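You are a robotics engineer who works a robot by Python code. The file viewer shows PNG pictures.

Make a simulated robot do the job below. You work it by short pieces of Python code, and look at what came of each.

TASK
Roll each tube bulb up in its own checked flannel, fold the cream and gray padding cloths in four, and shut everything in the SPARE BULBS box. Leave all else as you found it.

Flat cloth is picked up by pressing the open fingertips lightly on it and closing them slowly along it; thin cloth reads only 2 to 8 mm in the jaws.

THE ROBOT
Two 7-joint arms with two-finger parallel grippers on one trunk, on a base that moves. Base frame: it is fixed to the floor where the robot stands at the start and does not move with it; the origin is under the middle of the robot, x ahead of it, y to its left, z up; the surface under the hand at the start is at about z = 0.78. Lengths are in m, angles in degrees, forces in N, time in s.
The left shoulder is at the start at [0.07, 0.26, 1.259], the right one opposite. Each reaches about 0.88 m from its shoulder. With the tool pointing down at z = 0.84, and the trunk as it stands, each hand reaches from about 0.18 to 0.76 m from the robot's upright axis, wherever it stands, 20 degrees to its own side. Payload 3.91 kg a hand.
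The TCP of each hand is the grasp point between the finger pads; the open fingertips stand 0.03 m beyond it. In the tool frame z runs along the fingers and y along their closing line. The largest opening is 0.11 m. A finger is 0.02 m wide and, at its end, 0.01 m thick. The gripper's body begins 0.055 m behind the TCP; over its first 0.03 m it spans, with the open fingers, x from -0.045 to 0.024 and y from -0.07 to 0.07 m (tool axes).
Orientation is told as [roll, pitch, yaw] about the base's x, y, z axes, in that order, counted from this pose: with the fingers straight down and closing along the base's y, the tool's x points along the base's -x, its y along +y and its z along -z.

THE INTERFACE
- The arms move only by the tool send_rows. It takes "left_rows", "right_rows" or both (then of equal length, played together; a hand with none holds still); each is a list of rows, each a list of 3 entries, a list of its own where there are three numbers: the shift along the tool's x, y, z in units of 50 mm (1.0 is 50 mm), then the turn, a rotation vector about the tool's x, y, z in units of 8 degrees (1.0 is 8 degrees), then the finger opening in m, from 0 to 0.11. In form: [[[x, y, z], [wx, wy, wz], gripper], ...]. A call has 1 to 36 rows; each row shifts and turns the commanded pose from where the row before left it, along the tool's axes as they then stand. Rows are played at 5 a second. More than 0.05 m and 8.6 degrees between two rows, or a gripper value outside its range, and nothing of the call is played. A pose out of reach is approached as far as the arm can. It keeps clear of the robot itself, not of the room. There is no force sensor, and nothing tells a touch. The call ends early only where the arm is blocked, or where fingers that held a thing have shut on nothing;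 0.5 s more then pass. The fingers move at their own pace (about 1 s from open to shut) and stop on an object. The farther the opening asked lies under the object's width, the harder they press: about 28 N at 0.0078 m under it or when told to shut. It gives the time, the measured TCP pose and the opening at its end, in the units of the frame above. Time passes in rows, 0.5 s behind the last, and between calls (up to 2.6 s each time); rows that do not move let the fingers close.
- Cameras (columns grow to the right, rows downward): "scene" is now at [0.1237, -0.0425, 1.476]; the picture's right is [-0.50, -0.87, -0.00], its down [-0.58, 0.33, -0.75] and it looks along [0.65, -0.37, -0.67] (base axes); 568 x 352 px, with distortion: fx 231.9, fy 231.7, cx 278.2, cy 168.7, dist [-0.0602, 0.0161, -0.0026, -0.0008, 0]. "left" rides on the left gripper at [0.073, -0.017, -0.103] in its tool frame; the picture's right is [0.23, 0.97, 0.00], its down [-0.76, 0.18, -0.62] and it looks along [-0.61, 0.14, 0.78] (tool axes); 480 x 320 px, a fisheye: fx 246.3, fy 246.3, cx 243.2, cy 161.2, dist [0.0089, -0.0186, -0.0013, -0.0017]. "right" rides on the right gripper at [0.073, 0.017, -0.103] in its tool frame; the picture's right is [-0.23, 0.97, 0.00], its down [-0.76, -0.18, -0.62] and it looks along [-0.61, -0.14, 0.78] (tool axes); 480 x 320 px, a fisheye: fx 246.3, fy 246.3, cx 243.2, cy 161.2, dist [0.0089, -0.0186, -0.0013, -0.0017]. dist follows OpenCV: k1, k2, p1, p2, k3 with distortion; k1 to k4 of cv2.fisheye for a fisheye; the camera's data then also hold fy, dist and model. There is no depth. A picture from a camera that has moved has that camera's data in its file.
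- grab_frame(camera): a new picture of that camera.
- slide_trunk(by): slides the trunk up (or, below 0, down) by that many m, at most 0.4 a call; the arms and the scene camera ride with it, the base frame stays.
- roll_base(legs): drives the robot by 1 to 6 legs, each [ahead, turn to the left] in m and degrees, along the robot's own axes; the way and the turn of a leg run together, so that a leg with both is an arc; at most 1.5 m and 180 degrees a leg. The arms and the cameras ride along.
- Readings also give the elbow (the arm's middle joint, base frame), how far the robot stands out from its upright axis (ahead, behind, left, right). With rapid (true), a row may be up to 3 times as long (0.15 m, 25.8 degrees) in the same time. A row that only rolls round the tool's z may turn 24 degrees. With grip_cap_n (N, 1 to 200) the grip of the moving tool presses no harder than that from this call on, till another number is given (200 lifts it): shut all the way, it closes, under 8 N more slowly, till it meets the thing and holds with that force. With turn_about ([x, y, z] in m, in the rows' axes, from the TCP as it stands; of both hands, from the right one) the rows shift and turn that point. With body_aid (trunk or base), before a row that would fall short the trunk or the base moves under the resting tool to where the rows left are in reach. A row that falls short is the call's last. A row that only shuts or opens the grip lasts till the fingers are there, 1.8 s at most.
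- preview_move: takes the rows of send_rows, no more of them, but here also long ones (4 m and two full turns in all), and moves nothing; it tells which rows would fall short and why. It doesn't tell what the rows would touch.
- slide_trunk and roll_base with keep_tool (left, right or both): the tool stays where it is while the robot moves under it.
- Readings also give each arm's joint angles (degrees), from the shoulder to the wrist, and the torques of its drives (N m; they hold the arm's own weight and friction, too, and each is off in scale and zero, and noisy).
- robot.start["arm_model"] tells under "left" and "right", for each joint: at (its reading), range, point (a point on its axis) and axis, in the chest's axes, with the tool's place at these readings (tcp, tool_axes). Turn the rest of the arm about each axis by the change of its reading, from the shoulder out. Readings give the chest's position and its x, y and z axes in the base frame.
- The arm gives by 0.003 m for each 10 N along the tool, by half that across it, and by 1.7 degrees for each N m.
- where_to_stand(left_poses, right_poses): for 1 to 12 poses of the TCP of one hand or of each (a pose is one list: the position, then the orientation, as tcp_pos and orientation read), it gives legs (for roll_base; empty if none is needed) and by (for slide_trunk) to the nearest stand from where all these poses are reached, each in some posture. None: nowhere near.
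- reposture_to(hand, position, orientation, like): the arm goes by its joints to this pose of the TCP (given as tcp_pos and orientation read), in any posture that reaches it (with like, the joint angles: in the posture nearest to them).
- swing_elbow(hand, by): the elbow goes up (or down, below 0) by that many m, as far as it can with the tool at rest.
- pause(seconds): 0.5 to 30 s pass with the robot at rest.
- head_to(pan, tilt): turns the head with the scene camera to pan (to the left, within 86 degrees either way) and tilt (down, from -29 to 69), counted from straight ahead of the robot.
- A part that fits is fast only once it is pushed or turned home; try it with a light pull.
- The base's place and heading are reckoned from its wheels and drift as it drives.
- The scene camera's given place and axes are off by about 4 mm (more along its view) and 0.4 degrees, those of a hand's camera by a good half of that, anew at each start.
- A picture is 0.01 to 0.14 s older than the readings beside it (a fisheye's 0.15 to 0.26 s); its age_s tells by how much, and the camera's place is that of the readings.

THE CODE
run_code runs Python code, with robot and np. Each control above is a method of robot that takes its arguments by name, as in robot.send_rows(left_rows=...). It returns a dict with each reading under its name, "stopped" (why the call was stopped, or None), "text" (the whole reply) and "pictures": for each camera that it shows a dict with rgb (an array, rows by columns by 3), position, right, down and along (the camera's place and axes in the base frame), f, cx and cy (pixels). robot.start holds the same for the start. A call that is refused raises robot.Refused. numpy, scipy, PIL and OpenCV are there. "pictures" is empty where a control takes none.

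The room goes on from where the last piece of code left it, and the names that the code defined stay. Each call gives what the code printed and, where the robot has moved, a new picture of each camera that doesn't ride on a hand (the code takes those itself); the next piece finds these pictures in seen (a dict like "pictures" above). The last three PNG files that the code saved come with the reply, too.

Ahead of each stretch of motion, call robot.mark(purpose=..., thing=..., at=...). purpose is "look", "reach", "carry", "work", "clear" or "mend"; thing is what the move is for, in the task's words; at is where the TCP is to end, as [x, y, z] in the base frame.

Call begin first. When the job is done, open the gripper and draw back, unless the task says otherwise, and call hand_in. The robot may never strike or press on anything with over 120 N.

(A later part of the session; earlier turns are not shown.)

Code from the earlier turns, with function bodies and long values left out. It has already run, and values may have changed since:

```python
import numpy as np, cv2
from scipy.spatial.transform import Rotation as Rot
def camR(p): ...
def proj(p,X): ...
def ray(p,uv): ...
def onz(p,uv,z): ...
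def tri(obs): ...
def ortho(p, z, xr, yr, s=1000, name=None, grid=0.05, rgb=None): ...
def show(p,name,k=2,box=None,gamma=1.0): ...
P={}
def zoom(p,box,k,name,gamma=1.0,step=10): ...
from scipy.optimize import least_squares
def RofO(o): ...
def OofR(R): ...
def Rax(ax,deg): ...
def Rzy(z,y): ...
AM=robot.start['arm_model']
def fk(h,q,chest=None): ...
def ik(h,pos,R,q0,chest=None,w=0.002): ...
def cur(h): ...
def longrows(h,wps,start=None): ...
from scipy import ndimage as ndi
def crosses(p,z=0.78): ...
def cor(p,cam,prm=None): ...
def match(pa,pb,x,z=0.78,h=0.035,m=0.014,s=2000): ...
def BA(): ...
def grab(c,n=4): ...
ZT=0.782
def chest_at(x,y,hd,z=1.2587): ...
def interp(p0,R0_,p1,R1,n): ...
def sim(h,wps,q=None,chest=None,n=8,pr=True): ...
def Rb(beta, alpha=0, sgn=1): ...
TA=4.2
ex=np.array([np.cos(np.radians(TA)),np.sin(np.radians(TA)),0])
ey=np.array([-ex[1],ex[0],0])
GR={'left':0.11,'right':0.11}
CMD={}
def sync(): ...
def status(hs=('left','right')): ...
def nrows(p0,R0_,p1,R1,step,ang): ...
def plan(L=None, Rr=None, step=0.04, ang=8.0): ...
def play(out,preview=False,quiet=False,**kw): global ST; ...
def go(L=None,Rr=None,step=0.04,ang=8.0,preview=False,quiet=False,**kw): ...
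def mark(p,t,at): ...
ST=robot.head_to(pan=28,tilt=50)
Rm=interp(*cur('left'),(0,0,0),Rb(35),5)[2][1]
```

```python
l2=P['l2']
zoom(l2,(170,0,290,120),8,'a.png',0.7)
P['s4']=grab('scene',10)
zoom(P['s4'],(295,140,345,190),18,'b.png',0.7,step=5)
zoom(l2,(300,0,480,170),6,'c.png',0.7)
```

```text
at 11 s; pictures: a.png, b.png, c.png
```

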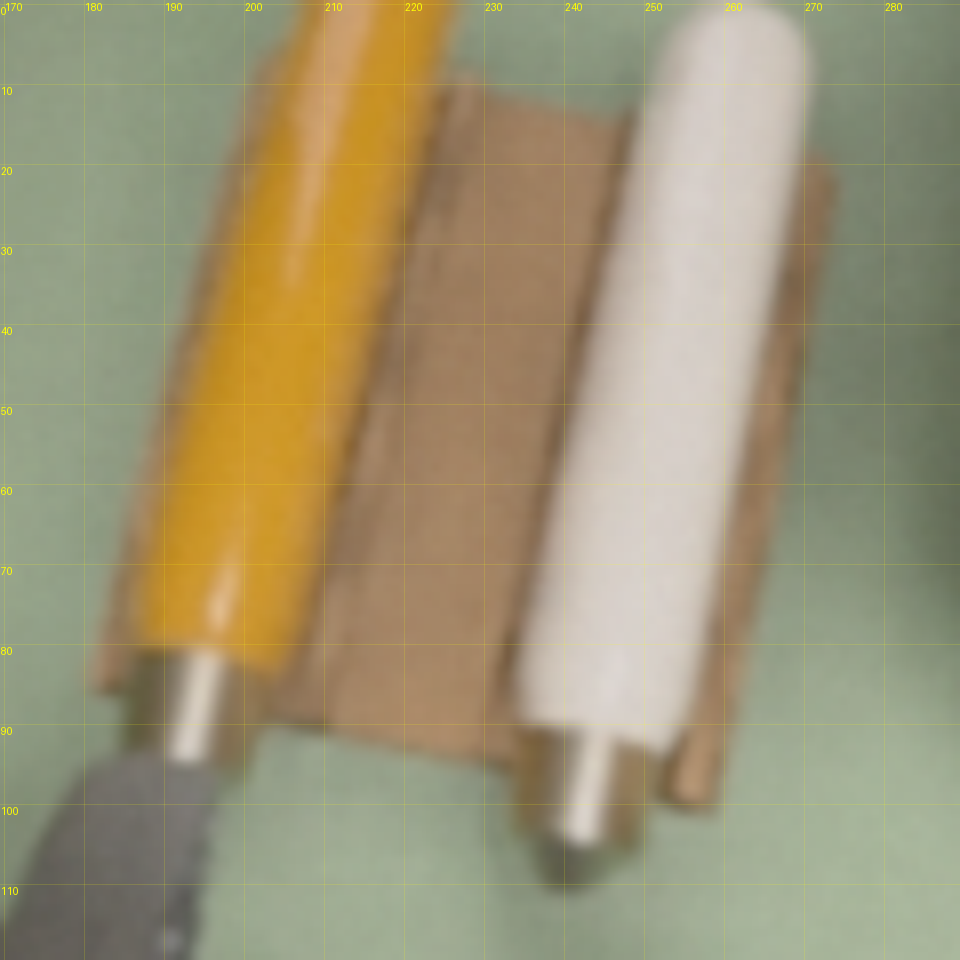

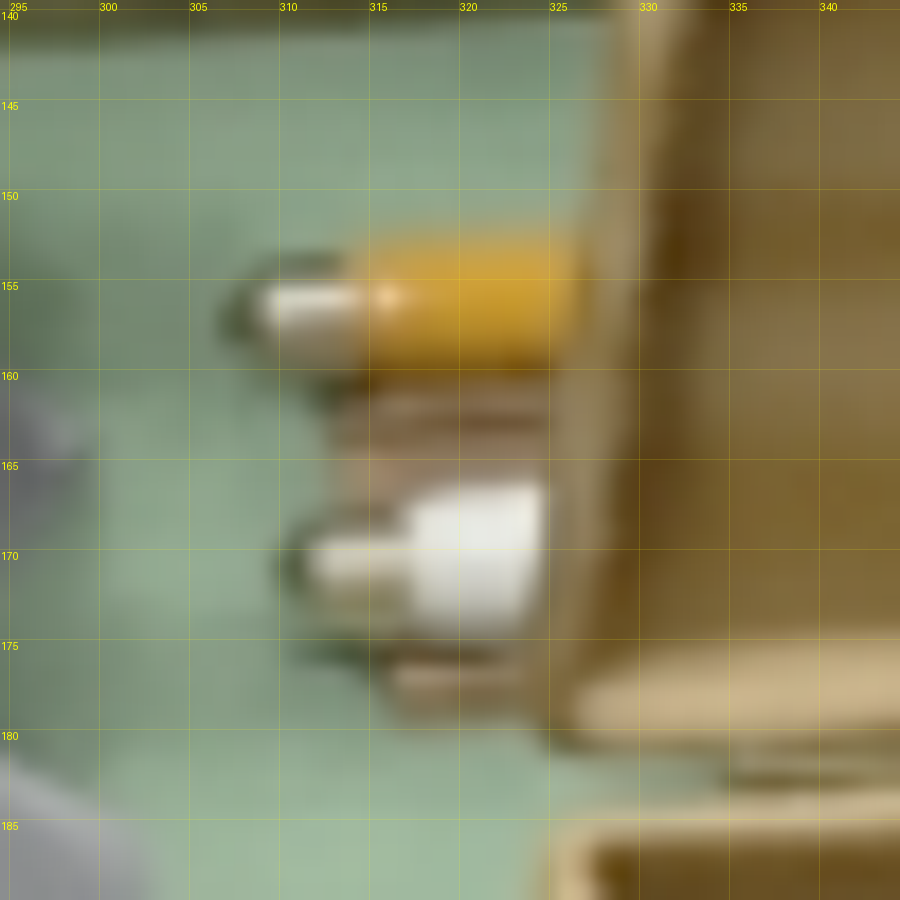

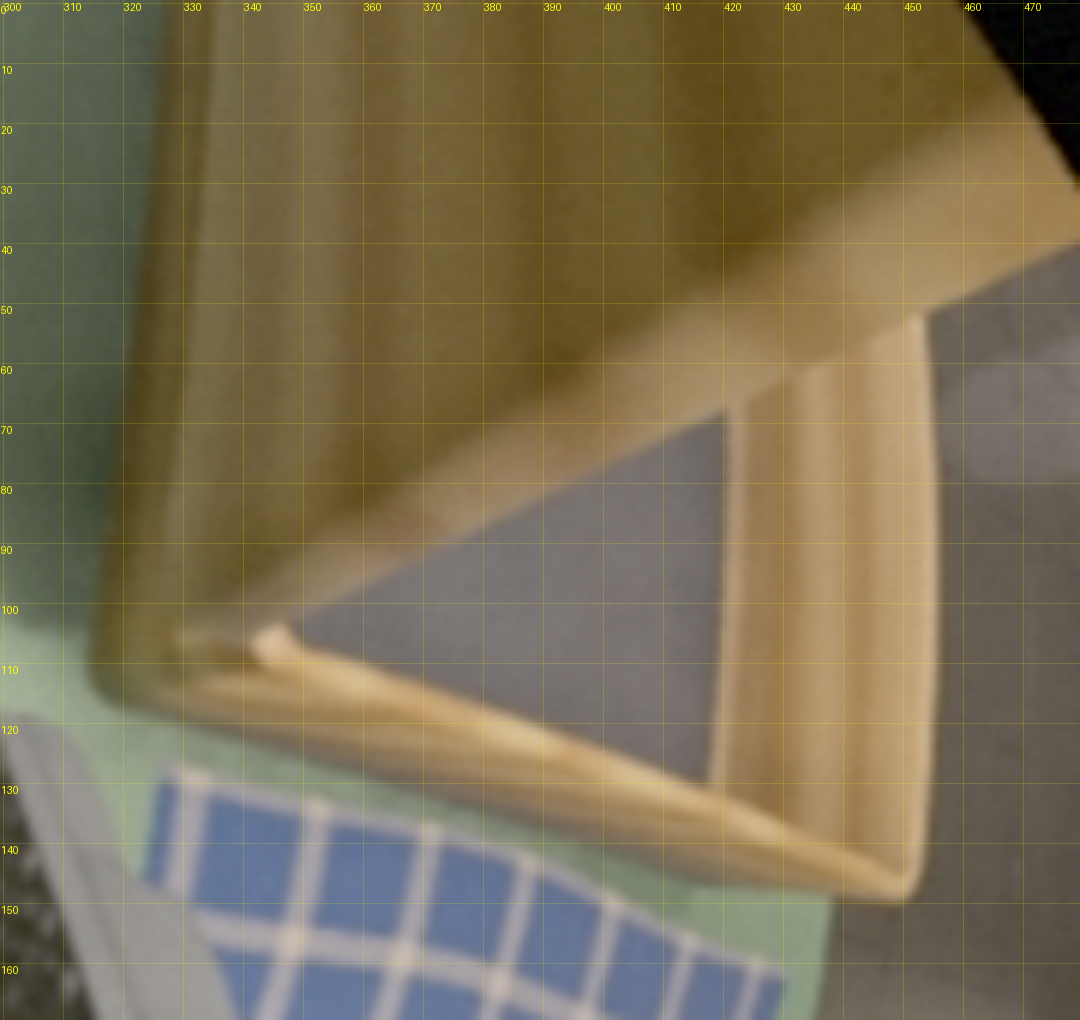

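```python
s4=P['s4']
print('white glass end',*tri([(l2,(244,92)),(s4,(317,170.7))]))
print('white tip',*tri([(l2,(240,110)),(s4,(310,171))]))
print('orange glass end',*tri([(l2,(195.3,82.5)),(s4,(314,156.8))]))
print('rail end',*tri([(l2,(256,100)),(s4,(316.3,177.2))]))
print('blue corner',onz(l2,(326.5,127),0.783),onz(l2,(430.5,162),0.783))
for x in [(0.49,-0.11),(0.42,-0.10),(0.35,-0.1),(0.29,-0.11)]:
    for z in [0.776,0.782,0.788]:
        y,c=match(s4,l2,x,z,h=0.03); print(x,z,((y[:2]-x)*1000).round(1),round(c,2))
print('lid rear bottom',onz(l2,(328,104),0.88), 'rim',onz(l2,(345,107),0.878),onz(l2,(450,147),0.878))
print(onz(l2,[(244,92),(261,8),(262,0),(234.3,84),(255,87),(195.3,82.5),(216.5,2)],0.803))
```

```text
white glass end [ 0.664 -0.162  0.805] [0.002, 0.002]
white tip [ 0.663 -0.136  0.805] [0.0024, 0.0024]
orange glass end [ 0.733 -0.158  0.804] [0.0027, 0.0027]
rail end [ 0.643 -0.158  0.793] [0.0022, 0.0022]
blue corner [[ 0.521 -0.152  0.783]] [[ 0.25  -0.163  0.783]]
(0.49, -0.11) 0.776 [-7.   4.5] 0.67
(0.49, -0.11) 0.782 [-0.5  4. ] 0.64
(0.49, -0.11) 0.788 [5.5 3. ] 0.55
(0.42, -0.1) 0.776 [-7.5  5. ] 0.99
(0.42, -0.1) 0.782 [-0.5  4.5] 0.99
(0.42, -0.1) 0.788 [7.  4.5] 0.99
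(0.35, -0.1) 0.776 [-8.  5.] 0.99
(0.35, -0.1) 0.782 [-0.5  4.5] 0.99
(0.35, -0.1) 0.788 [7.  4.5] 0.99
(0.29, -0.11) 0.776 [-9.  5.] 0.98
(0.29, -0.11) 0.782 [-1.  5.] 0.98
(0.29, -0.11) 0.788 [7.  4.5] 0.98
lid rear bottom [[ 0.571 -0.16   0.88 ]] rim [[ 0.547 -0.165  0.878]] [[ 0.316 -0.18   0.878]]
[[ 0.664 -0.16   0.803]
 [ 0.675 -0.302  0.803]
 [ 0.677 -0.318  0.803]
 [ 0.68  -0.168  0.803]
 [ 0.651 -0.172  0.803]
 [ 0.734 -0.155  0.803]
 [ 0.743 -0.29   0.803]]
at 11 s; pictures: none, as the robot has not moved
```

```python
Rw=Rb(35); G=np.array([0.667,-0.197,0.827])
mark('reach','white tube bulb',G)
go([(G-0.05*Rw[:,2],Rw,0.052),(G,Rw,0.052,0.017)])
P['l3']=grab('left'); show(P['l3'],'a.png',gamma=0.7)
go([(None,None,0.0,1)],grip_cap_n=9)
P['l4']=grab('left'); show(P['l4'],'b.png',gamma=0.7)
```

```text
left pos [0.6668, -0.1971, 0.8268] ori [0.1, 35.1, 94.3] w 0.0523 dev(mm) [-0.2 -0.1 -0.2] elbow [0.548, 0.124, 1.176] 
   q [79.3, 20.5, -121.0, 62.4, -19.3, 11.3, -95.4] tq [25.86, 0.61, 7.01, -1.24, 1.18, -0.04, 0.12]
t 13.0 stopped None base [0.0008, -0.0041, -28.2] chest z 1.2591
left pos [0.6674, -0.1973, 0.827] ori [0.1, 35.1, 94.3] w 0.0312 dev(mm) [ 0.4 -0.3  0. ] elbow [0.548, 0.124, 1.176] 
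   q [79.3, 20.4, -121.0, 62.3, -19.4, 11.4, -95.4] tq [24.98, 0.28, 6.98, -1.73, 1.19, 0.08, -0.03]
t 15.1 stopped None base [0.0008, -0.0041, -28.2] chest z 1.2591
at 15 s; pictures: scene, a.png, b.png
```

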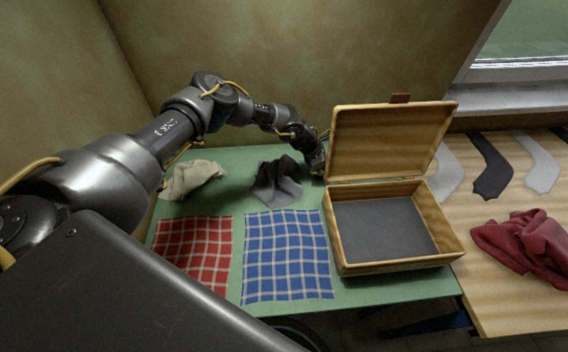

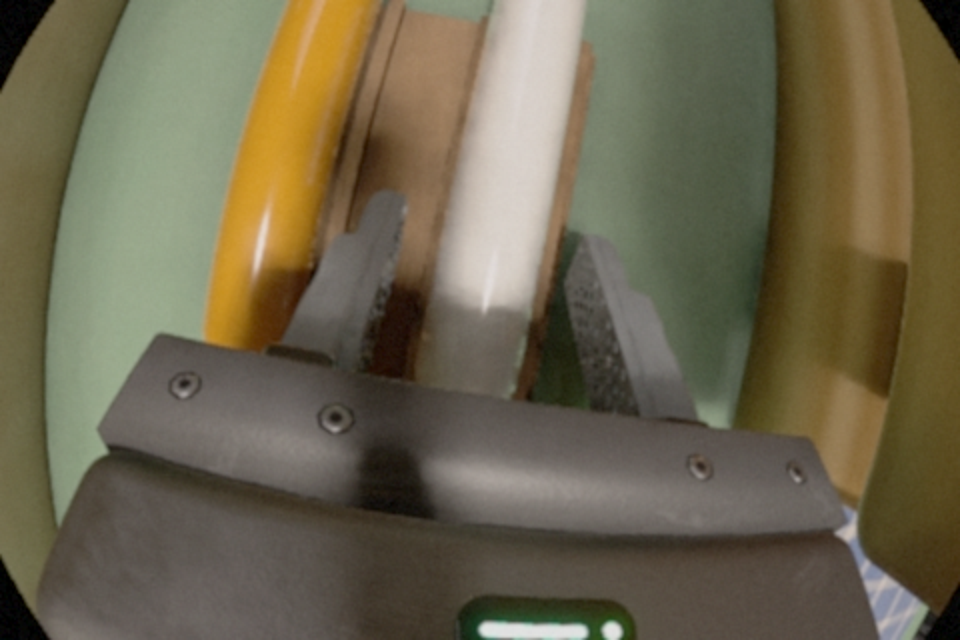

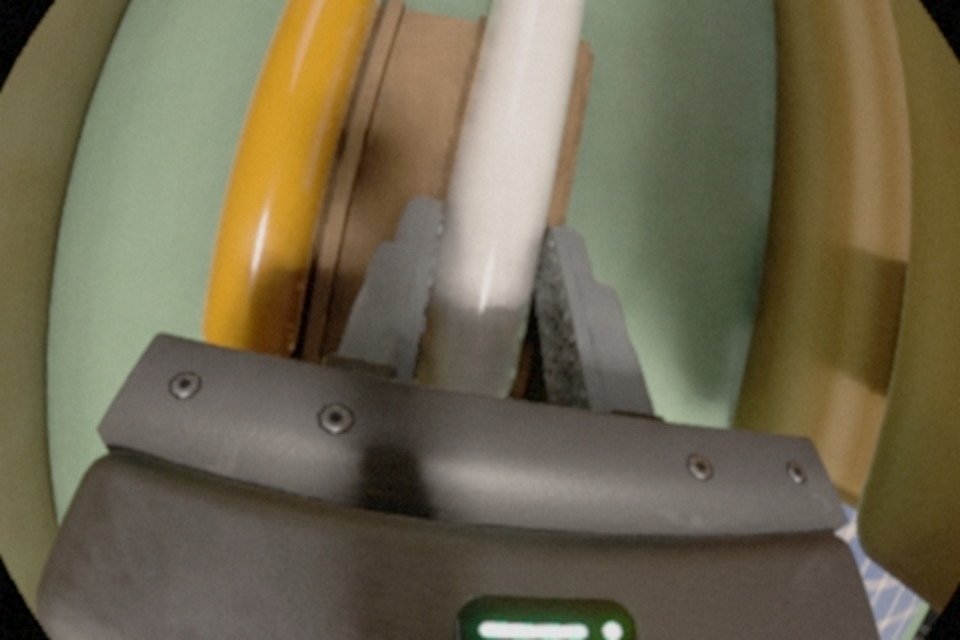

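```python
def ikfix(h,pos,R,j3,chest=None,q0=None):
    rg=np.array(AM[h]['range']); q0=np.array(ST[h+'_joint angles']) if q0 is None else np.array(q0,float); q0=np.clip(q0,rg[:,0]+.6,rg[:,1]-.6)
    def f(q):
        T,A,_=fk(h,q,chest); return np.r_[(T-pos)*100,Rot.from_matrix(A@R.T).as_rotvec()*20,0.02*(q[2]-j3),1e-4*(q-q0)]
    s=least_squares(f,q0,bounds=(rg[:,0]+.5,rg[:,1]-.5)); e=f(s.x); pt=fk(h,s.x,chest)[2]
    return s.x,pt,np.linalg.norm(e[:3])/100
def wallgap(p): return 0.355+0.076*p[0]-p[1]
for hd,z in [(-28,1.259),(0,1.259),(-10,1.259),(0,1.36),(-28,1.36)]:
    ch=chest_at(0,0,hd,z); print(hd,z)
    for pos in [(0.655,-0.02,0.90),(0.52,-0.02,0.9),(0.42,-0.02,0.87),(0.345,-0.01,0.822)]:
        q,pt,e=ikfix('left',np.array(pos),Rw,-121,ch); print('  ',pos,q.round(0),'elbow',pt[3],'gap %.3f err %.3f'%(wallgap(pt[3]),e))
```

```text
-28 1.259
   (0.655, -0.02, 0.9) [  90.   49. -121.   93.  -25.    7. -103.] elbow [0.546 0.31  1.241] gap 0.087 err 0.000
   (0.52, -0.02, 0.9) [  87.   54. -121.  120.  -25.  -17.  -97.] elbow [0.535 0.338 1.231] gap 0.058 err 0.000
   (0.42, -0.02, 0.87) [  76.   51. -121.  132.  -19.  -36.  -98.] elbow [0.533 0.325 1.181] gap 0.070 err 0.000
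   (0.345, -0.01, 0.822) [  59.   48. -121.  133.   -3.  -49. -116.] elbow [0.506 0.327 1.105] gap 0.066 err 0.000
0 1.259
   (0.655, -0.02, 0.9) [  86.    3. -121.   54.  -27.   29. -107.] elbow [0.447 0.253 1.216] gap 0.136 err 0.000
   (0.52, -0.02, 0.9) [  90.   14. -121.   93.  -24.    2.  -97.] elbow [0.444 0.323 1.24 ] gap 0.066 err 0.000
   (0.42, -0.02, 0.87) [  84.   16. -121.  110.  -24.  -16.  -95.] elbow [0.438 0.336 1.203] gap 0.052 err 0.000
   (0.345, -0.01, 0.822) [  73.   18. -121.  116.  -23.  -30. -101.] elbow [0.417 0.35  1.134] gap 0.037 err 0.000
-10 1.259
   (0.655, -0.02, 0.9) [  88.   20. -121.   71.  -25.   19. -103.] elbow [0.491 0.283 1.232] gap 0.109 err 0.000
   (0.52, -0.02, 0.9) [  89.   27. -121.  104.  -24.   -6.  -95.] elbow [0.483 0.332 1.239] gap 0.060 err 0.000
   (0.42, -0.02, 0.87) [  82.   28. -121.  118.  -24.  -24.  -94.] elbow [0.477 0.335 1.196] gap 0.057 err 0.000
   (0.345, -0.01, 0.822) [  70.   28. -121.  123.  -19.  -37. -102.] elbow [0.455 0.343 1.124] gap 0.047 err 0.000
0 1.36
   (0.655, -0.02, 0.9) [  72.   -6. -121.   29.  -28.   36. -118.] elbow [0.42  0.197 1.227] gap 0.190 err 0.000
   (0.52, -0.02, 0.9) [  76.   11. -121.   81.  -21.    2. -107.] elbow [0.432 0.307 1.256] gap 0.081 err 0.000
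   (0.42, -0.02, 0.87) [  70.   15. -121.   96.  -19.  -15. -108.] elbow [0.414 0.33  1.216] gap 0.056 err 0.000
   (0.345, -0.01, 0.822) [  59.   17. -121.   99.  -15.  -25. -117.] elbow [0.379 0.347 1.157] gap 0.037 err 0.000
-28 1.36
   (0.655, -0.02, 0.9) [  76.   44. -121.   81.  -16.    8. -108.] elbow [0.545 0.28  1.276] gap 0.116 err 0.000
   (0.52, -0.02, 0.9) [  72.   49. -121.  107.  -13.  -16. -108.] elbow [0.531 0.317 1.264] gap 0.078 err 0.000
   (0.42, -0.02, 0.87) [  61.   47. -121.  116.   -5.  -32. -114.] elbow [0.513 0.316 1.212] gap 0.078 err 0.000
   (0.345, -0.01, 0.822) [  47.   44. -121.  115.    9.  -38. -127.] elbow [0.476 0.316 1.149] gap 0.075 err 0.000
at 15 s; pictures: none, as the robot has not moved
```

```python
print(ST['stands out'], ST['left_elbow'])
qd=np.array([20,10,-30,100,0,-80,0.])
for (bx,by,hd,z,j3,q0) in [(0,0,0,1.38,-20,qd),(0,0,-28,1.36,-20,qd),(0,0,-28,1.259,-30,qd),(0,-0.1,0,1.259,-121,None),(0,0,0,1.259,-140,None)]:
    ch=chest_at(bx,by,hd,z); print(bx,by,hd,z,j3)
    for pos,R in [((0.66,-0.08,0.90),Rw),((0.345,-0.01,0.822),Rw),((0.25,0.045,0.812),RofO([0,0,94])),((0.38,0.045,0.84),RofO([0,0,94])),((0.25,0.14,0.812),RofO([0,0,94])),((0.52,0.14,0.812),RofO([0,0,94])),((0.62,0.25,0.812),RofO([0,0,94]))]:
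        q,pt,e=ikfix('left',np.array(pos),R,j3,ch,q0); print('  ',pos,q.round(0),'elbow',pt[3],'gap %.3f err %.3f'%(wallgap(pt[3]),e))
```

```text
[0.72, 0.28, 0.45, 0.64] [0.548, 0.124, 1.176]
0 0 0 1.38 -20
   (0.66, -0.08, 0.9) [ 56. -21.  24.  11.  -6. -57. 100.] elbow [0.381 0.137 1.201] gap 0.247 err 0.010
   (0.345, -0.01, 0.822) [   0.  -22.  -16.   90.   83. -100.   26.] elbow [0.1   0.108 1.034] gap 0.255 err 0.024
   (0.25, 0.045, 0.812) [-10.  -1. -31. 103. -47. -97. 171.] elbow [0.033 0.24  1.003] gap 0.118 err 0.000
   (0.38, 0.045, 0.84) [   3.   -9.  -20.   92.  -39. -101.  153.] elbow [0.122 0.192 1.01 ] gap 0.172 err 0.000
   (0.25, 0.14, 0.812) [-18.   5. -20. 112. -28. -94. 142.] elbow [-0.02   0.28   1.012] gap 0.074 err 0.000
   (0.52, 0.14, 0.812) [ 21.  -8. -18.  66.  38. -88.  76.] elbow [0.229 0.196 1.041] gap 0.177 err 0.000
   (0.62, 0.25, 0.812) [ 47.   7. -20.  24. -44. -61. 143.] elbow [0.367 0.296 1.147] gap 0.087 err 0.000
0 0 -28 1.36 -20
   (0.66, -0.08, 0.9) [ 39. -16.  36.  70.  50. -92.  48.] elbow [0.365 0.004 1.088] gap 0.379 err 0.001
   (0.345, -0.01, 0.822) [  -9.  -22.   10.  112.   83. -103.   23.] elbow [0.096 0.085 1.008] gap 0.277 err 0.008
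   (0.25, 0.045, 0.812) [-26.   8. -20. 121. -27. -95. 170.] elbow [0.08  0.297 1.009] gap 0.064 err 0.000
   (0.38, 0.045, 0.84) [ -12.    9.  -20.  118.   18. -104.  126.] elbow [0.166 0.263 0.986] gap 0.105 err 0.000
   (0.25, 0.14, 0.812) [-37.  15. -20. 127.  18. -87. 129.] elbow [0.047 0.367 1.049] gap -0.009 err 0.000
   (0.52, 0.14, 0.812) [   6.   17.  -18.   91.   83. -108.   55.] elbow [0.291 0.252 1.   ] gap 0.125 err 0.000
   (0.62, 0.25, 0.812) [ 19.  12.  18.  69.  72. -95.  29.] elbow [0.356 0.205 1.022] gap 0.177 err 0.001
0 0 -28 1.259 -30
   (0.66, -0.08, 0.9) [  37.   -4.    6.   80.   70. -114.   54.] elbow [0.395 0.058 0.976] gap 0.327 err 0.000
   (0.345, -0.01, 0.822) [ -13.    2.  -24.  134.   83. -106.   66.] elbow [0.136 0.223 0.883] gap 0.143 err 0.000
   (0.25, 0.045, 0.812) [ -23.   11.  -30.  139.   -6. -114.  159.] elbow [0.104 0.301 0.902] gap 0.062 err 0.000
   (0.38, 0.045, 0.84) [  20.   38.  -77.  136.   68. -114.  135.] elbow [0.385 0.327 0.964] gap 0.057 err 0.009
   (0.25, 0.14, 0.812) [ -35.   19.  -21.  143.   10. -105.  141.] elbow [0.074 0.384 0.947] gap -0.023 err 0.010
   (0.52, 0.14, 0.812) [   0.    6.   11.  115.   13. -114.  100.] elbow [0.234 0.221 0.883] gap 0.151 err 0.007
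   (0.62, 0.25, 0.812) [  11.   19.   16.   94.   36. -114.   69.] elbow [0.331 0.265 0.916] gap 0.116 err 0.002
0 -0.1 0 1.259 -121
   (0.66, -0.08, 0.9) [  86.    7. -121.   56.  -27.   30. -110.] elbow [0.447 0.183 1.219] gap 0.206 err 0.000
   (0.345, -0.01, 0.822) [  71.   35. -121.  122.  -21.  -25. -114.] elbow [0.372 0.357 1.14 ] gap 0.026 err 0.000
   (0.25, 0.045, 0.812) [  71.   10. -121.  134.  -78.  -37.  -51.] elbow [0.421 0.203 1.121] gap 0.184 err 0.000
   (0.38, 0.045, 0.84) [  86.   17. -121.  118.  -63.  -19.  -78.] elbow [0.437 0.245 1.214] gap 0.143 err 0.000
   (0.25, 0.14, 0.812) [  70.   31. -121.  138.  -74.  -42.  -70.] elbow [0.38  0.335 1.127] gap 0.049 err 0.000
   (0.52, 0.14, 0.812) [  84.   26. -121.   89.  -56.   -4. -113.] elbow [0.417 0.305 1.209] gap 0.082 err 0.000
   (0.62, 0.25, 0.812) [  82.   26. -121.   55.  -57.   13. -141.] elbow [0.417 0.299 1.194] gap 0.087 err 0.000
0 0 0 1.259 -140
   (0.66, -0.08, 0.9) [  88.   -9. -140.   45.   -7.   35.  -86.] elbow [0.44  0.183 1.222] gap 0.205 err 0.000
   (0.345, -0.01, 0.822) [  84.    8. -140.  116.   -5.  -29.  -95.] elbow [0.442 0.295 1.195] gap 0.094 err 0.000
   (0.25, 0.045, 0.812) [  89.  -20. -140.  124.  -46.  -26.  -43.] elbow [0.419 0.114 1.231] gap 0.273 err 0.000
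   (0.38, 0.045, 0.84) [  99.  -10. -140.  111.  -38.   -8.  -63.] elbow [0.439 0.177 1.291] gap 0.212 err 0.000
   (0.25, 0.14, 0.812) [  84.   -1. -140.  133.  -53.  -37.  -51.] elbow [0.443 0.233 1.193] gap 0.156 err 0.000
   (0.52, 0.14, 0.812) [  93.    6. -140.   88.  -40.    5.  -94.] elbow [0.449 0.282 1.253] gap 0.107 err 0.000
   (0.62, 0.25, 0.812) [  89.   13. -140.   62.  -43.   20. -117.] elbow [0.442 0.326 1.226] gap 0.063 err 0.000
at 15 s; pictures: none, as the robot has not moved
```

```python
for j3 in [-135,-143]:
  for hd in [-28,-14,0]:
    ch=chest_at(0,0,hd); print(hd,j3,[ (round(wallgap(pt[3]),3),int(q[1]),int(q[3])) for q,pt,e in [ikfix('left',np.array(pos),Rw,j3,ch) for pos in [(0.64,-0.03,0.88),(0.54,-0.03,0.88),(0.44,-0.02,0.87),(0.345,-0.015,0.822)]]])
mark('carry','white tube bulb',(0.335,-0.012,0.823))
go([(G+[0,0.005,0.03],None,None,0.015),((0.662,-0.11,0.885),None,None,0.03)])
P['l5']=grab('left'); show(P['l5'],'a.png',gamma=0.7)
for j3 in [-121,-135,-143]: print(j3,ikfix('left',*CMD['left'],j3)[1][3])
```

```text
-28 -135 [(np.float64(0.115), 44, 94), (np.float64(0.097), 47, 114), (np.float64(0.093), 47, 129), (np.float64(0.107), 42, 133)]
-14 -135 [(np.float64(0.128), 21, 79), (np.float64(0.102), 25, 101), (np.float64(0.091), 27, 118), (np.float64(0.096), 25, 125)]
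0 -135 [(np.float64(0.149), 0, 58), (np.float64(0.11), 6, 86), (np.float64(0.088), 9, 106), (np.float64(0.082), 10, 115)]
-28 -143 [(np.float64(0.131), 41, 94), (np.float64(0.115), 43, 114), (np.float64(0.114), 43, 129), (np.float64(0.131), 39, 133)]
-14 -143 [(np.float64(0.143), 19, 79), (np.float64(0.123), 22, 101), (np.float64(0.115), 23, 118), (np.float64(0.124), 21, 125)]
0 -143 [(np.float64(0.158), -1, 58), (np.float64(0.13), 2, 86), (np.float64(0.115), 4, 106), (np.float64(0.112), 5, 115)]
left pos [0.6624, -0.109, 0.8849] ori [0.0, 35.1, 94.3] w 0.0312 dev(mm) [ 0.4  1.  -0.1] elbow [0.562, 0.221, 1.233] 
   q [88.5, 35.7, -123.4, 83.4, -20.8, 7.0, -95.8] tq [23.28, -0.44, 8.07, -0.96, 1.1, 0.15, 0.15]
t 16.8 stopped None base [0.0008, -0.0041, -28.2] chest z 1.2584
-121 [0.562 0.223 1.228]
-135 [0.564 0.203 1.256]
-143 [0.564 0.187 1.271]
at 17 s; pictures: scene, a.png
```

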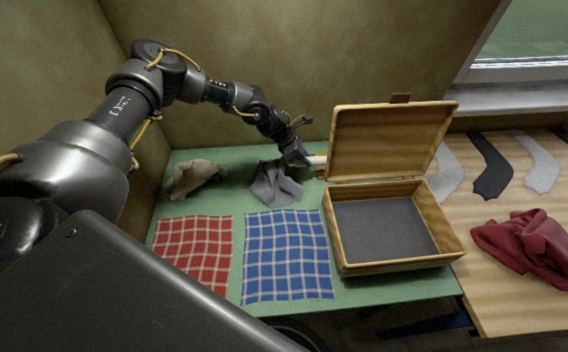

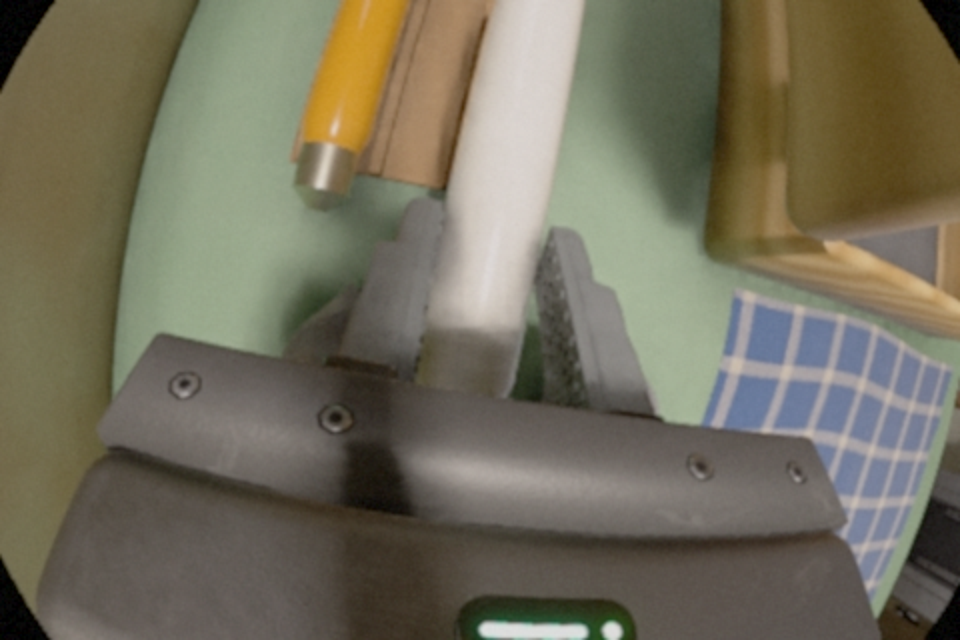

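```python
ST=robot.swing_elbow(hand='left',by=0.035); status(['left'])
go([((0.635,-0.025,0.895),None,None),((0.55,-0.02,0.895),None,None)],step=0.03); print(wallgap(ST['left_elbow']),ST['stands out'])
```

```text
left pos [0.6615, -0.1102, 0.8851] ori [0.1, 35.0, 94.3] w 0.0312 dev(mm) [-0.5 -0.2  0.1] elbow [0.564, 0.1931, 1.266] 
   q [95.0, 30.7, -140.1, 83.9, -7.5, 8.7, -86.9] tq [22.8, -0.32, 6.92, -2.18, 1.14, -0.05, 0.13]
t 17.6 stopped None base [0.0008, -0.0041, -28.2] chest z 1.2606
left pos [0.5496, -0.0199, 0.8951] ori [0.0, 35.1, 94.4] w 0.0312 dev(mm) [-0.4  0.1  0.1] elbow [0.537, 0.336, 1.232] 
   q [87.4, 53.6, -121.1, 114.4, -23.8, -11.7, -98.7] tq [17.41, 0.01, 7.6, 0.64, 1.29, 0.14, 0.02]
t 19.2 stopped None base [0.0008, -0.0041, -28.2] chest z 1.2593
0.059811999999999976 [0.54, 0.28, 0.63, 0.64]
at 19 s; pictures: scene
```

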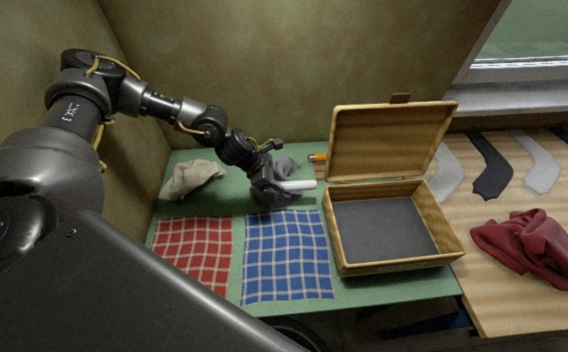

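```python
def planeimg(p,g,xr,zr,s=500):
    xs=np.arange(xr[0],xr[1],1/s); zs=np.arange(zr[1],zr[0],-1/s); X,Z=np.meshgrid(xs,zs); Y=0.355+0.076*X+g
    uv=proj(p,np.c_[X.ravel(),Y.ravel(),Z.ravel()]).astype(np.float32)
    return cv2.remap(p['rgb'].astype(np.float32),uv[:,0].reshape(X.shape),uv[:,1].reshape(X.shape),cv2.INTER_LINEAR)
def bp(a):
    a=np.log(a+3); f=np.stack([a[...,1],2*(a[...,1]-a[...,0])],-1)
    return ndi.gaussian_filter(f,(2,2,0))-ndi.gaussian_filter(f,(12,12,0))
for ka,kb,xr,zr in [('s1','s2',(0.3,0.6),(0.85,1.15)),('s1','left0',(0.45,0.72),(0.82,1.0)),('s1','scene0',(0.6,0.78),(0.83,0.98))]:
    out=[]
    for g in np.arange(-0.03,0.09,0.01):
        a=bp(planeimg(P[ka],g,xr,zr)); b=bp(planeimg(P[kb],g,xr,zr)); out.append((round(g,2),round(float(np.corrcoef(a.ravel(),b.ravel())[0,1]),2)))
    print(ka,kb,[(float(a),b) for a,b in out])
P['s5']=grab('scene',8); zoom(P['s5'],(0,0,250,220),5,'a.png',0.6,step=0)
print(onz(P['s1'],[(187,0),(200,50),(210,90),(218,116)],1.0))
```

```text
s1 s2 [(-0.03, 0.92), (-0.02, 0.94), (-0.01, 0.95), (0.0, 0.95), (0.01, 0.37), (0.02, 0.25), (0.03, 0.23), (0.04, 0.2), (0.05, 0.19), (0.06, 0.17), (0.07, 0.16), (0.08, 0.14)]
s1 left0 [(-0.03, 0.05), (-0.02, 0.02), (-0.01, 0.08), (0.0, 0.05), (0.01, 0.05), (0.02, 0.02), (0.03, 0.06), (0.04, 0.02), (0.05, 0.03), (0.06, 0.08), (0.07, 0.1), (0.08, 0.1)]
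s1 scene0 [(-0.03, 0.7), (-0.02, 0.4), (-0.01, 0.14), (0.0, 0.09), (0.01, 0.07), (0.02, 0.05), (0.03, 0.01), (0.04, 0.01), (0.05, 0.0), (0.06, -0.02), (0.07, -0.09), (0.08, -0.11)]
[[1.372 0.753 1.   ]
 [0.911 0.482 1.   ]
 [0.687 0.352 1.   ]
 [0.579 0.285 1.   ]]
at 19 s; pictures: a.png
```

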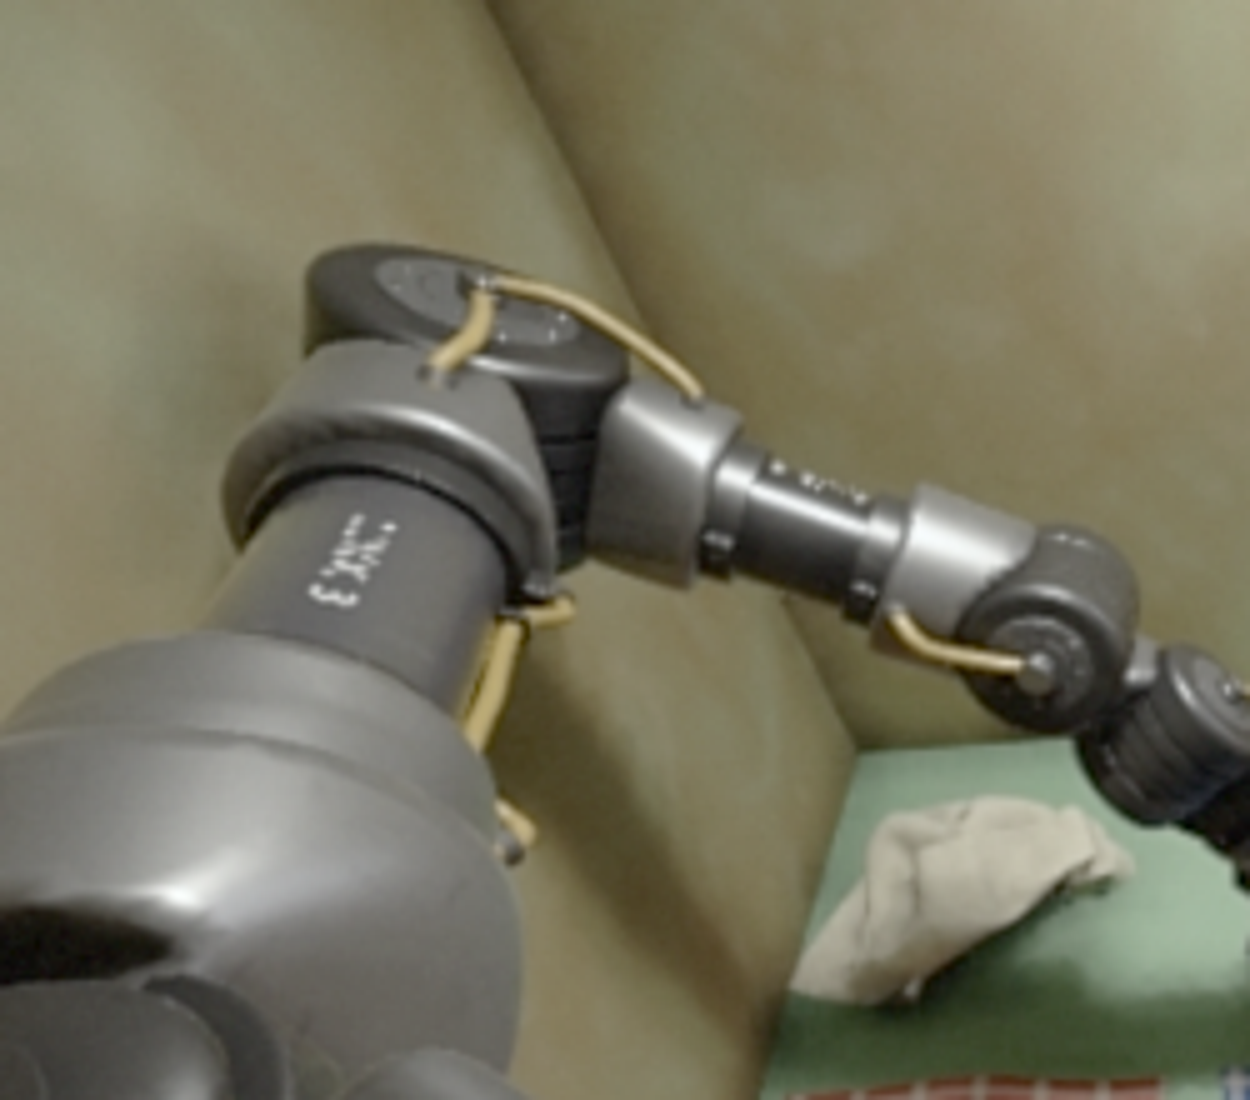

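```python
for z in [1.259,1.34,1.42]:
  for hd in [-45,-36,-28,-14,0,12]:
    ch=chest_at(0,0,hd,z); print(z,hd,[ (round(float(wallgap(pt[3])),3),int(q[1]),int(q[3]),round(float(e),3)) for q,pt,e in [ikfix('left',np.array(pos),Rw,-121,ch) for pos in [(0.55,-0.02,0.895),(0.44,-0.02,0.87),(0.338,-0.015,0.822)]]])
```

```text
1.259 -45 [(0.062, 80, 125, 0.0), (0.081, 75, 138, 0.0), (0.11, 60, 140, 0.0)]
1.259 -36 [(0.06, 65, 120, 0.0), (0.072, 62, 133, 0.0), (0.084, 55, 137, 0.0)]
1.259 -28 [(0.061, 53, 114, 0.0), (0.066, 51, 128, 0.0), (0.074, 47, 133, 0.0)]
1.259 -14 [(0.065, 32, 101, 0.0), (0.058, 32, 118, 0.0), (0.059, 31, 125, 0.0)]
1.259 0 [(0.076, 12, 85, 0.0), (0.053, 15, 106, 0.0), (0.043, 16, 116, 0.0)]
1.259 12 [(0.095, -4, 70, 0.0), (0.056, 1, 94, 0.0), (0.034, 4, 107, 0.0)]
1.34 -45 [(0.096, 73, 115, 0.0), (0.109, 67, 125, 0.0), (0.13, 55, 124, 0.0)]
1.34 -36 [(0.084, 60, 110, 0.0), (0.087, 58, 121, 0.0), (0.097, 50, 122, 0.0)]
1.34 -28 [(0.079, 49, 104, 0.0), (0.075, 48, 117, 0.0), (0.076, 43, 119, 0.0)]
1.34 -14 [(0.079, 29, 91, 0.0), (0.062, 31, 107, 0.0), (0.053, 30, 112, 0.0)]
1.34 0 [(0.09, 9, 75, 0.0), (0.058, 14, 95, 0.0), (0.039, 16, 103, 0.0)]
1.34 12 [(0.116, -7, 57, 0.0), (0.064, 0, 83, 0.0), (0.035, 5, 94, 0.0)]
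1.42 -45 [(0.132, 64, 102, 0.0), (0.139, 59, 110, 0.0), (0.153, 48, 107, 0.0)]
1.42 -36 [(0.113, 54, 97, 0.0), (0.11, 51, 107, 0.0), (0.118, 43, 106, 0.0)]
1.42 -28 [(0.103, 44, 91, 0.0), (0.093, 43, 103, 0.0), (0.094, 38, 103, 0.0)]
1.42 -14 [(0.1, 25, 78, 0.0), (0.076, 27, 93, 0.0), (0.065, 27, 96, 0.0)]
1.42 0 [(0.115, 5, 60, 0.0), (0.073, 11, 81, 0.0), (0.051, 14, 87, 0.0)]
1.42 12 [(0.163, -14, 34, 0.0), (0.084, -2, 68, 0.0), (0.051, 3, 78, 0.0)]
at 19 s; pictures: none, as the robot has not moved
```

```python
ST=robot.slide_trunk(by=0.155,keep_tool='left'); CMD['right']=cur('right'); status(); print(wallgap(ST['left_elbow']))
sync()
Rp=Rax([0,0,1],-1.0)@Rw
go([((0.40,-0.018,0.875),Rp,None),((0.338,-0.015,0.84),Rp,None,0.025)],step=0.04); print(wallgap(ST['left_elbow']))
P['s6']=grab('scene'); ortho(P['s6'],ZT,(0.18,0.6),(-0.25,0.2),s=2000,name='a.png',grid=0.02)
P['l6']=grab('left'); show(P['l6'],'b.png',gamma=0.7)
```

```text
left pos [0.5506, -0.0195, 0.8937] ori [0.1, 35.1, 94.4] w 0.0312 dev(mm) [ 0.6  0.5 -1.3] elbow [0.53, 0.289, 1.287] 
   q [67.6, 44.1, -124.0, 92.7, -6.0, -7.8, -110.0] tq [18.35, 3.46, 6.84, 1.62, 1.11, 0.18, 0.08]
right pos [0.1534, -0.6151, 1.2641] ori [0.0, 0.0, -28.2] w 0.1099 dev(mm) [0. 0. 0.] elbow [-0.076, -0.588, 1.609] 
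   q [-28.8, 127.4, 20.8, 115.3, -63.3, 23.2, 137.1] tq [18.29, 9.16, 5.5, -2.79, -0.2, 0.2, -0.02]
t 22.1 stopped None base [0.0008, -0.0041, -28.2] chest z 1.4135
0.10627999999999999
left pos [0.3371, -0.014, 0.8407] ori [-0.1, 34.9, 93.2] w 0.0312 dev(mm) [-0.9  1.   0.7] elbow [0.468, 0.3, 1.184] 
   q [44.2, 40.4, -122.4, 108.7, 12.2, -35.2, -128.4] tq [11.38, 4.28, 3.87, 5.12, 0.94, 0.37, 0.0]
t 23.8 stopped None base [0.0008, -0.0041, -28.2] chest z 1.4141
0.09056799999999998
at 24 s; pictures: scene, a.png, b.png
```

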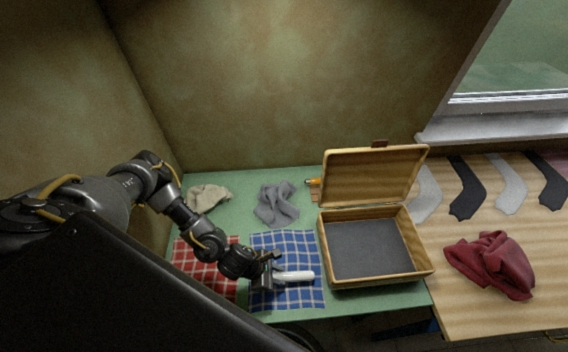

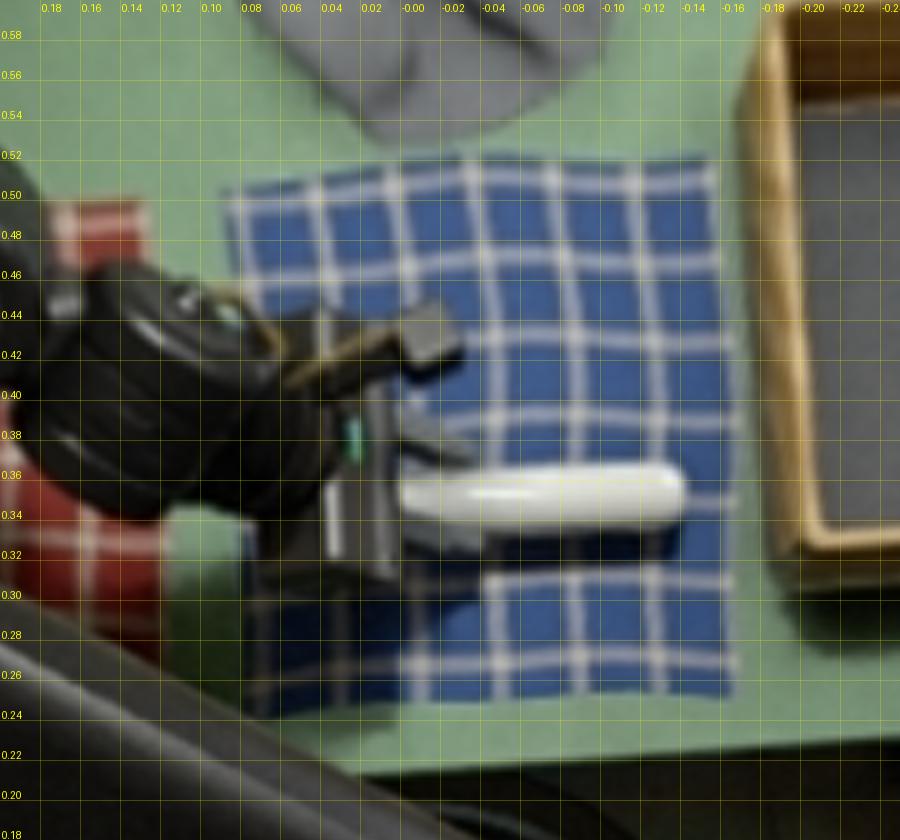

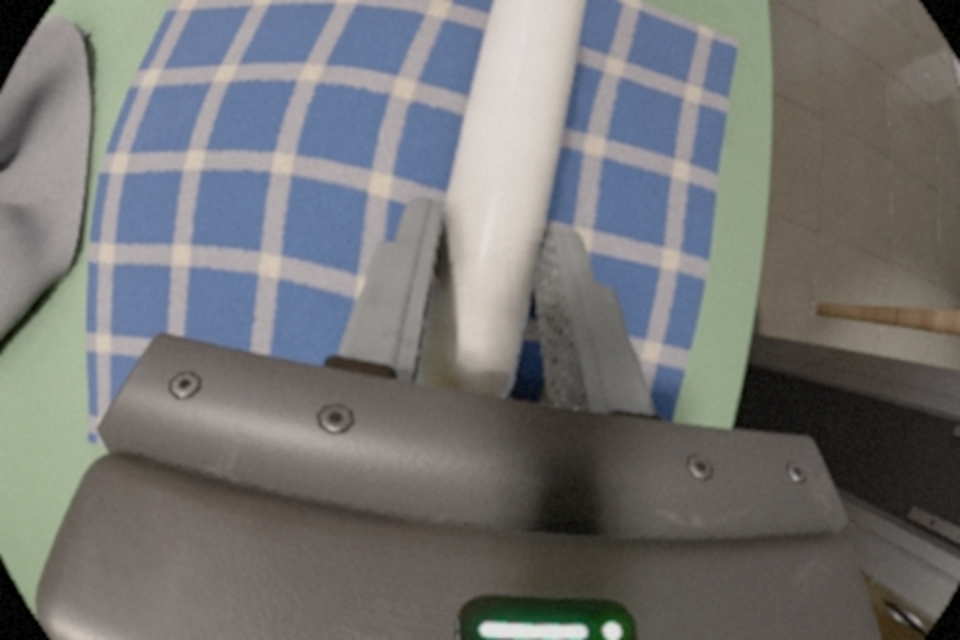

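```python
go([((0.338,-0.011,0.8222),None,None,0.007),(None,None,0.031,1),(None,None,0.048,3)])
P['l7']=grab('left'); show(P['l7'],'b.png',gamma=0.7)
def RL(tilt=0,yaw=273.): return Rax(ey,tilt)@RofO([0,0,yaw])   # tilt>0: fingers point back to the robot
def RR(tilt=0,yaw=93.): return Rax(ey,tilt)@RofO([0,0,yaw])
for z in [1.3,1.414]:
  for hd in [-28,-14,0]:
    ch=chest_at(0,0,hd,z); print(z,hd)
    for x,zz,t in [(0.26,0.812,0),(0.38,0.84,30),(0.53,0.85,0)]:
        q,pt,e=ikfix('left',np.array([x,0.03,zz]),RL(t),-121,ch,[70,20,-121,110,-40,-20,90]); q2,pt2,e2=ikfix('right',np.array([x,-0.11,zz]),RR(t),110,ch,[70,20,110,110,-40,-20,60])
        print('  L',q.round(0),round(wallgap(pt[3]),3),round(e,3),' R',q2.round(0),pt2[3],round(e2,3))
```

```text
left pos [0.3375, -0.0103, 0.8226] ori [0.0, 34.9, 93.1] w 0.048 dev(mm) [-0.5  0.7  0.4] elbow [0.464, 0.295, 1.177] 
   q [43.5, 39.2, -123.9, 105.2, 14.1, -32.9, -128.3] tq [10.33, 3.36, 3.74, 4.92, 0.75, 0.3, 0.09]
t 25.5 stopped None base [0.0008, -0.0041, -28.2] chest z 1.4134
1.3 -28
  L [  61.   11. -121.  130.  -82.  -45.  155.] 0.302 0.0  R [ 70. -22. 146. 115.  83. -39.  35.] [ 0.287 -0.301  1.153] 0.127
  L [  76.   36. -121.  109.  -50.    7.  100.] 0.169 0.0  R [ 59. -22. 146.   3.  83.  57. 169.] [ 0.256 -0.285  1.092] 0.068
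  L [  83.   36. -121.  104.  -57.  -13.   97.] 0.175 0.0  R [ 66. -22. 146.   3.  63.  41. 146.] [ 0.278 -0.296  1.131] 0.067
1.3 -14
  L [  66.    3. -121.  122.  -76.  -38.  137.] 0.24 0.0  R [ 71. -22. 146. 126.  83. -47.  40.] [ 0.355 -0.224  1.161] 0.091
  L [  79.   17. -121.   96.  -54.   16.   94.] 0.159 0.0  R [ 64. -22. 146.  16.  83.  60. 171.] [ 0.336 -0.219  1.122] 0.042
  L [  84.   16. -121.   89.  -57.   -5.   90.] 0.17 0.0  R [ 69. -22. 129.   3.  70.  42. 171.] [ 0.352 -0.229  1.152] 0.018
1.3 0
  L [  68.   -6. -121.  113.  -72.  -31.  122.] 0.189 0.0  R [ 70. -22. 146. 134.  83. -56.  48.] [ 0.395 -0.131  1.152] 0.058
  L [  78.   -1. -121.   79.  -60.   24.   84.] 0.162 0.0  R [ 81. -22. 146.  65.  66.  41. 142.] [ 0.417 -0.131  1.217] 0.033
  L [  83.   -3. -121.   70.  -59.    3.   79.] 0.176 0.0  R [ 89. -22. 146.  66.  49.  22. 128.] [ 0.425 -0.131  1.266] 0.033
1.414 -28
  L [  48.   18. -121.  107.  -56.  -50.  115.] 0.234 0.0  R [ 42. -22. 123.   3.  62.  36. 153.] [ 0.196 -0.262  1.134] 0.069
  L [  63.   30. -121.   88.  -45.    8.   87.] 0.192 0.0  R [ 50. -22. 146.   3.  64.  60. 152.] [ 0.226 -0.269  1.165] 0.052
  L [  69.   31. -121.   85.  -47.  -15.   85.] 0.194 0.0  R [ 54. -22. 146.   3.  42.  37. 128.] [ 0.243 -0.278  1.186] 0.064
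1.414 -14
  L [  52.    9. -121.  100.  -59.  -43.  106.] 0.189 0.0  R [ 62. -22. 146.  85.  53. -24.  88.] [ 0.328 -0.217  1.221] 0.076
  L [  64.   12. -121.   73.  -53.   15.   80.] 0.184 0.0  R [ 53. -22. 137.   7.  71.  56. 169.] [ 0.297 -0.213  1.179] 0.001
  L [  69.   12. -121.   69.  -51.   -7.   77.] 0.19 0.0  R [ 57. -22. 127.   3.  47.  40. 156.] [ 0.316 -0.221  1.202] 0.004
1.414 0
  L [  53.   -1. -121.   91.  -60.  -38.   95.] 0.155 0.0  R [ 63. -22. 146.  99.  51. -36.  92.] [ 0.374 -0.131  1.227] 0.055
  L [  62.   -8. -121.   49.  -65.   22.   64.] 0.204 0.0  R [ 68. -22. 146.  53.  51.  39. 139.] [ 0.389 -0.131  1.254] 0.014
  L [  66.   -9. -121.   43.  -55.    2.   62.] 0.211 0.0  R [ 73. -22. 146.  52.  34.  20. 130.] [ 0.404 -0.131  1.288] 0.017
at 26 s; pictures: scene, b.png
```

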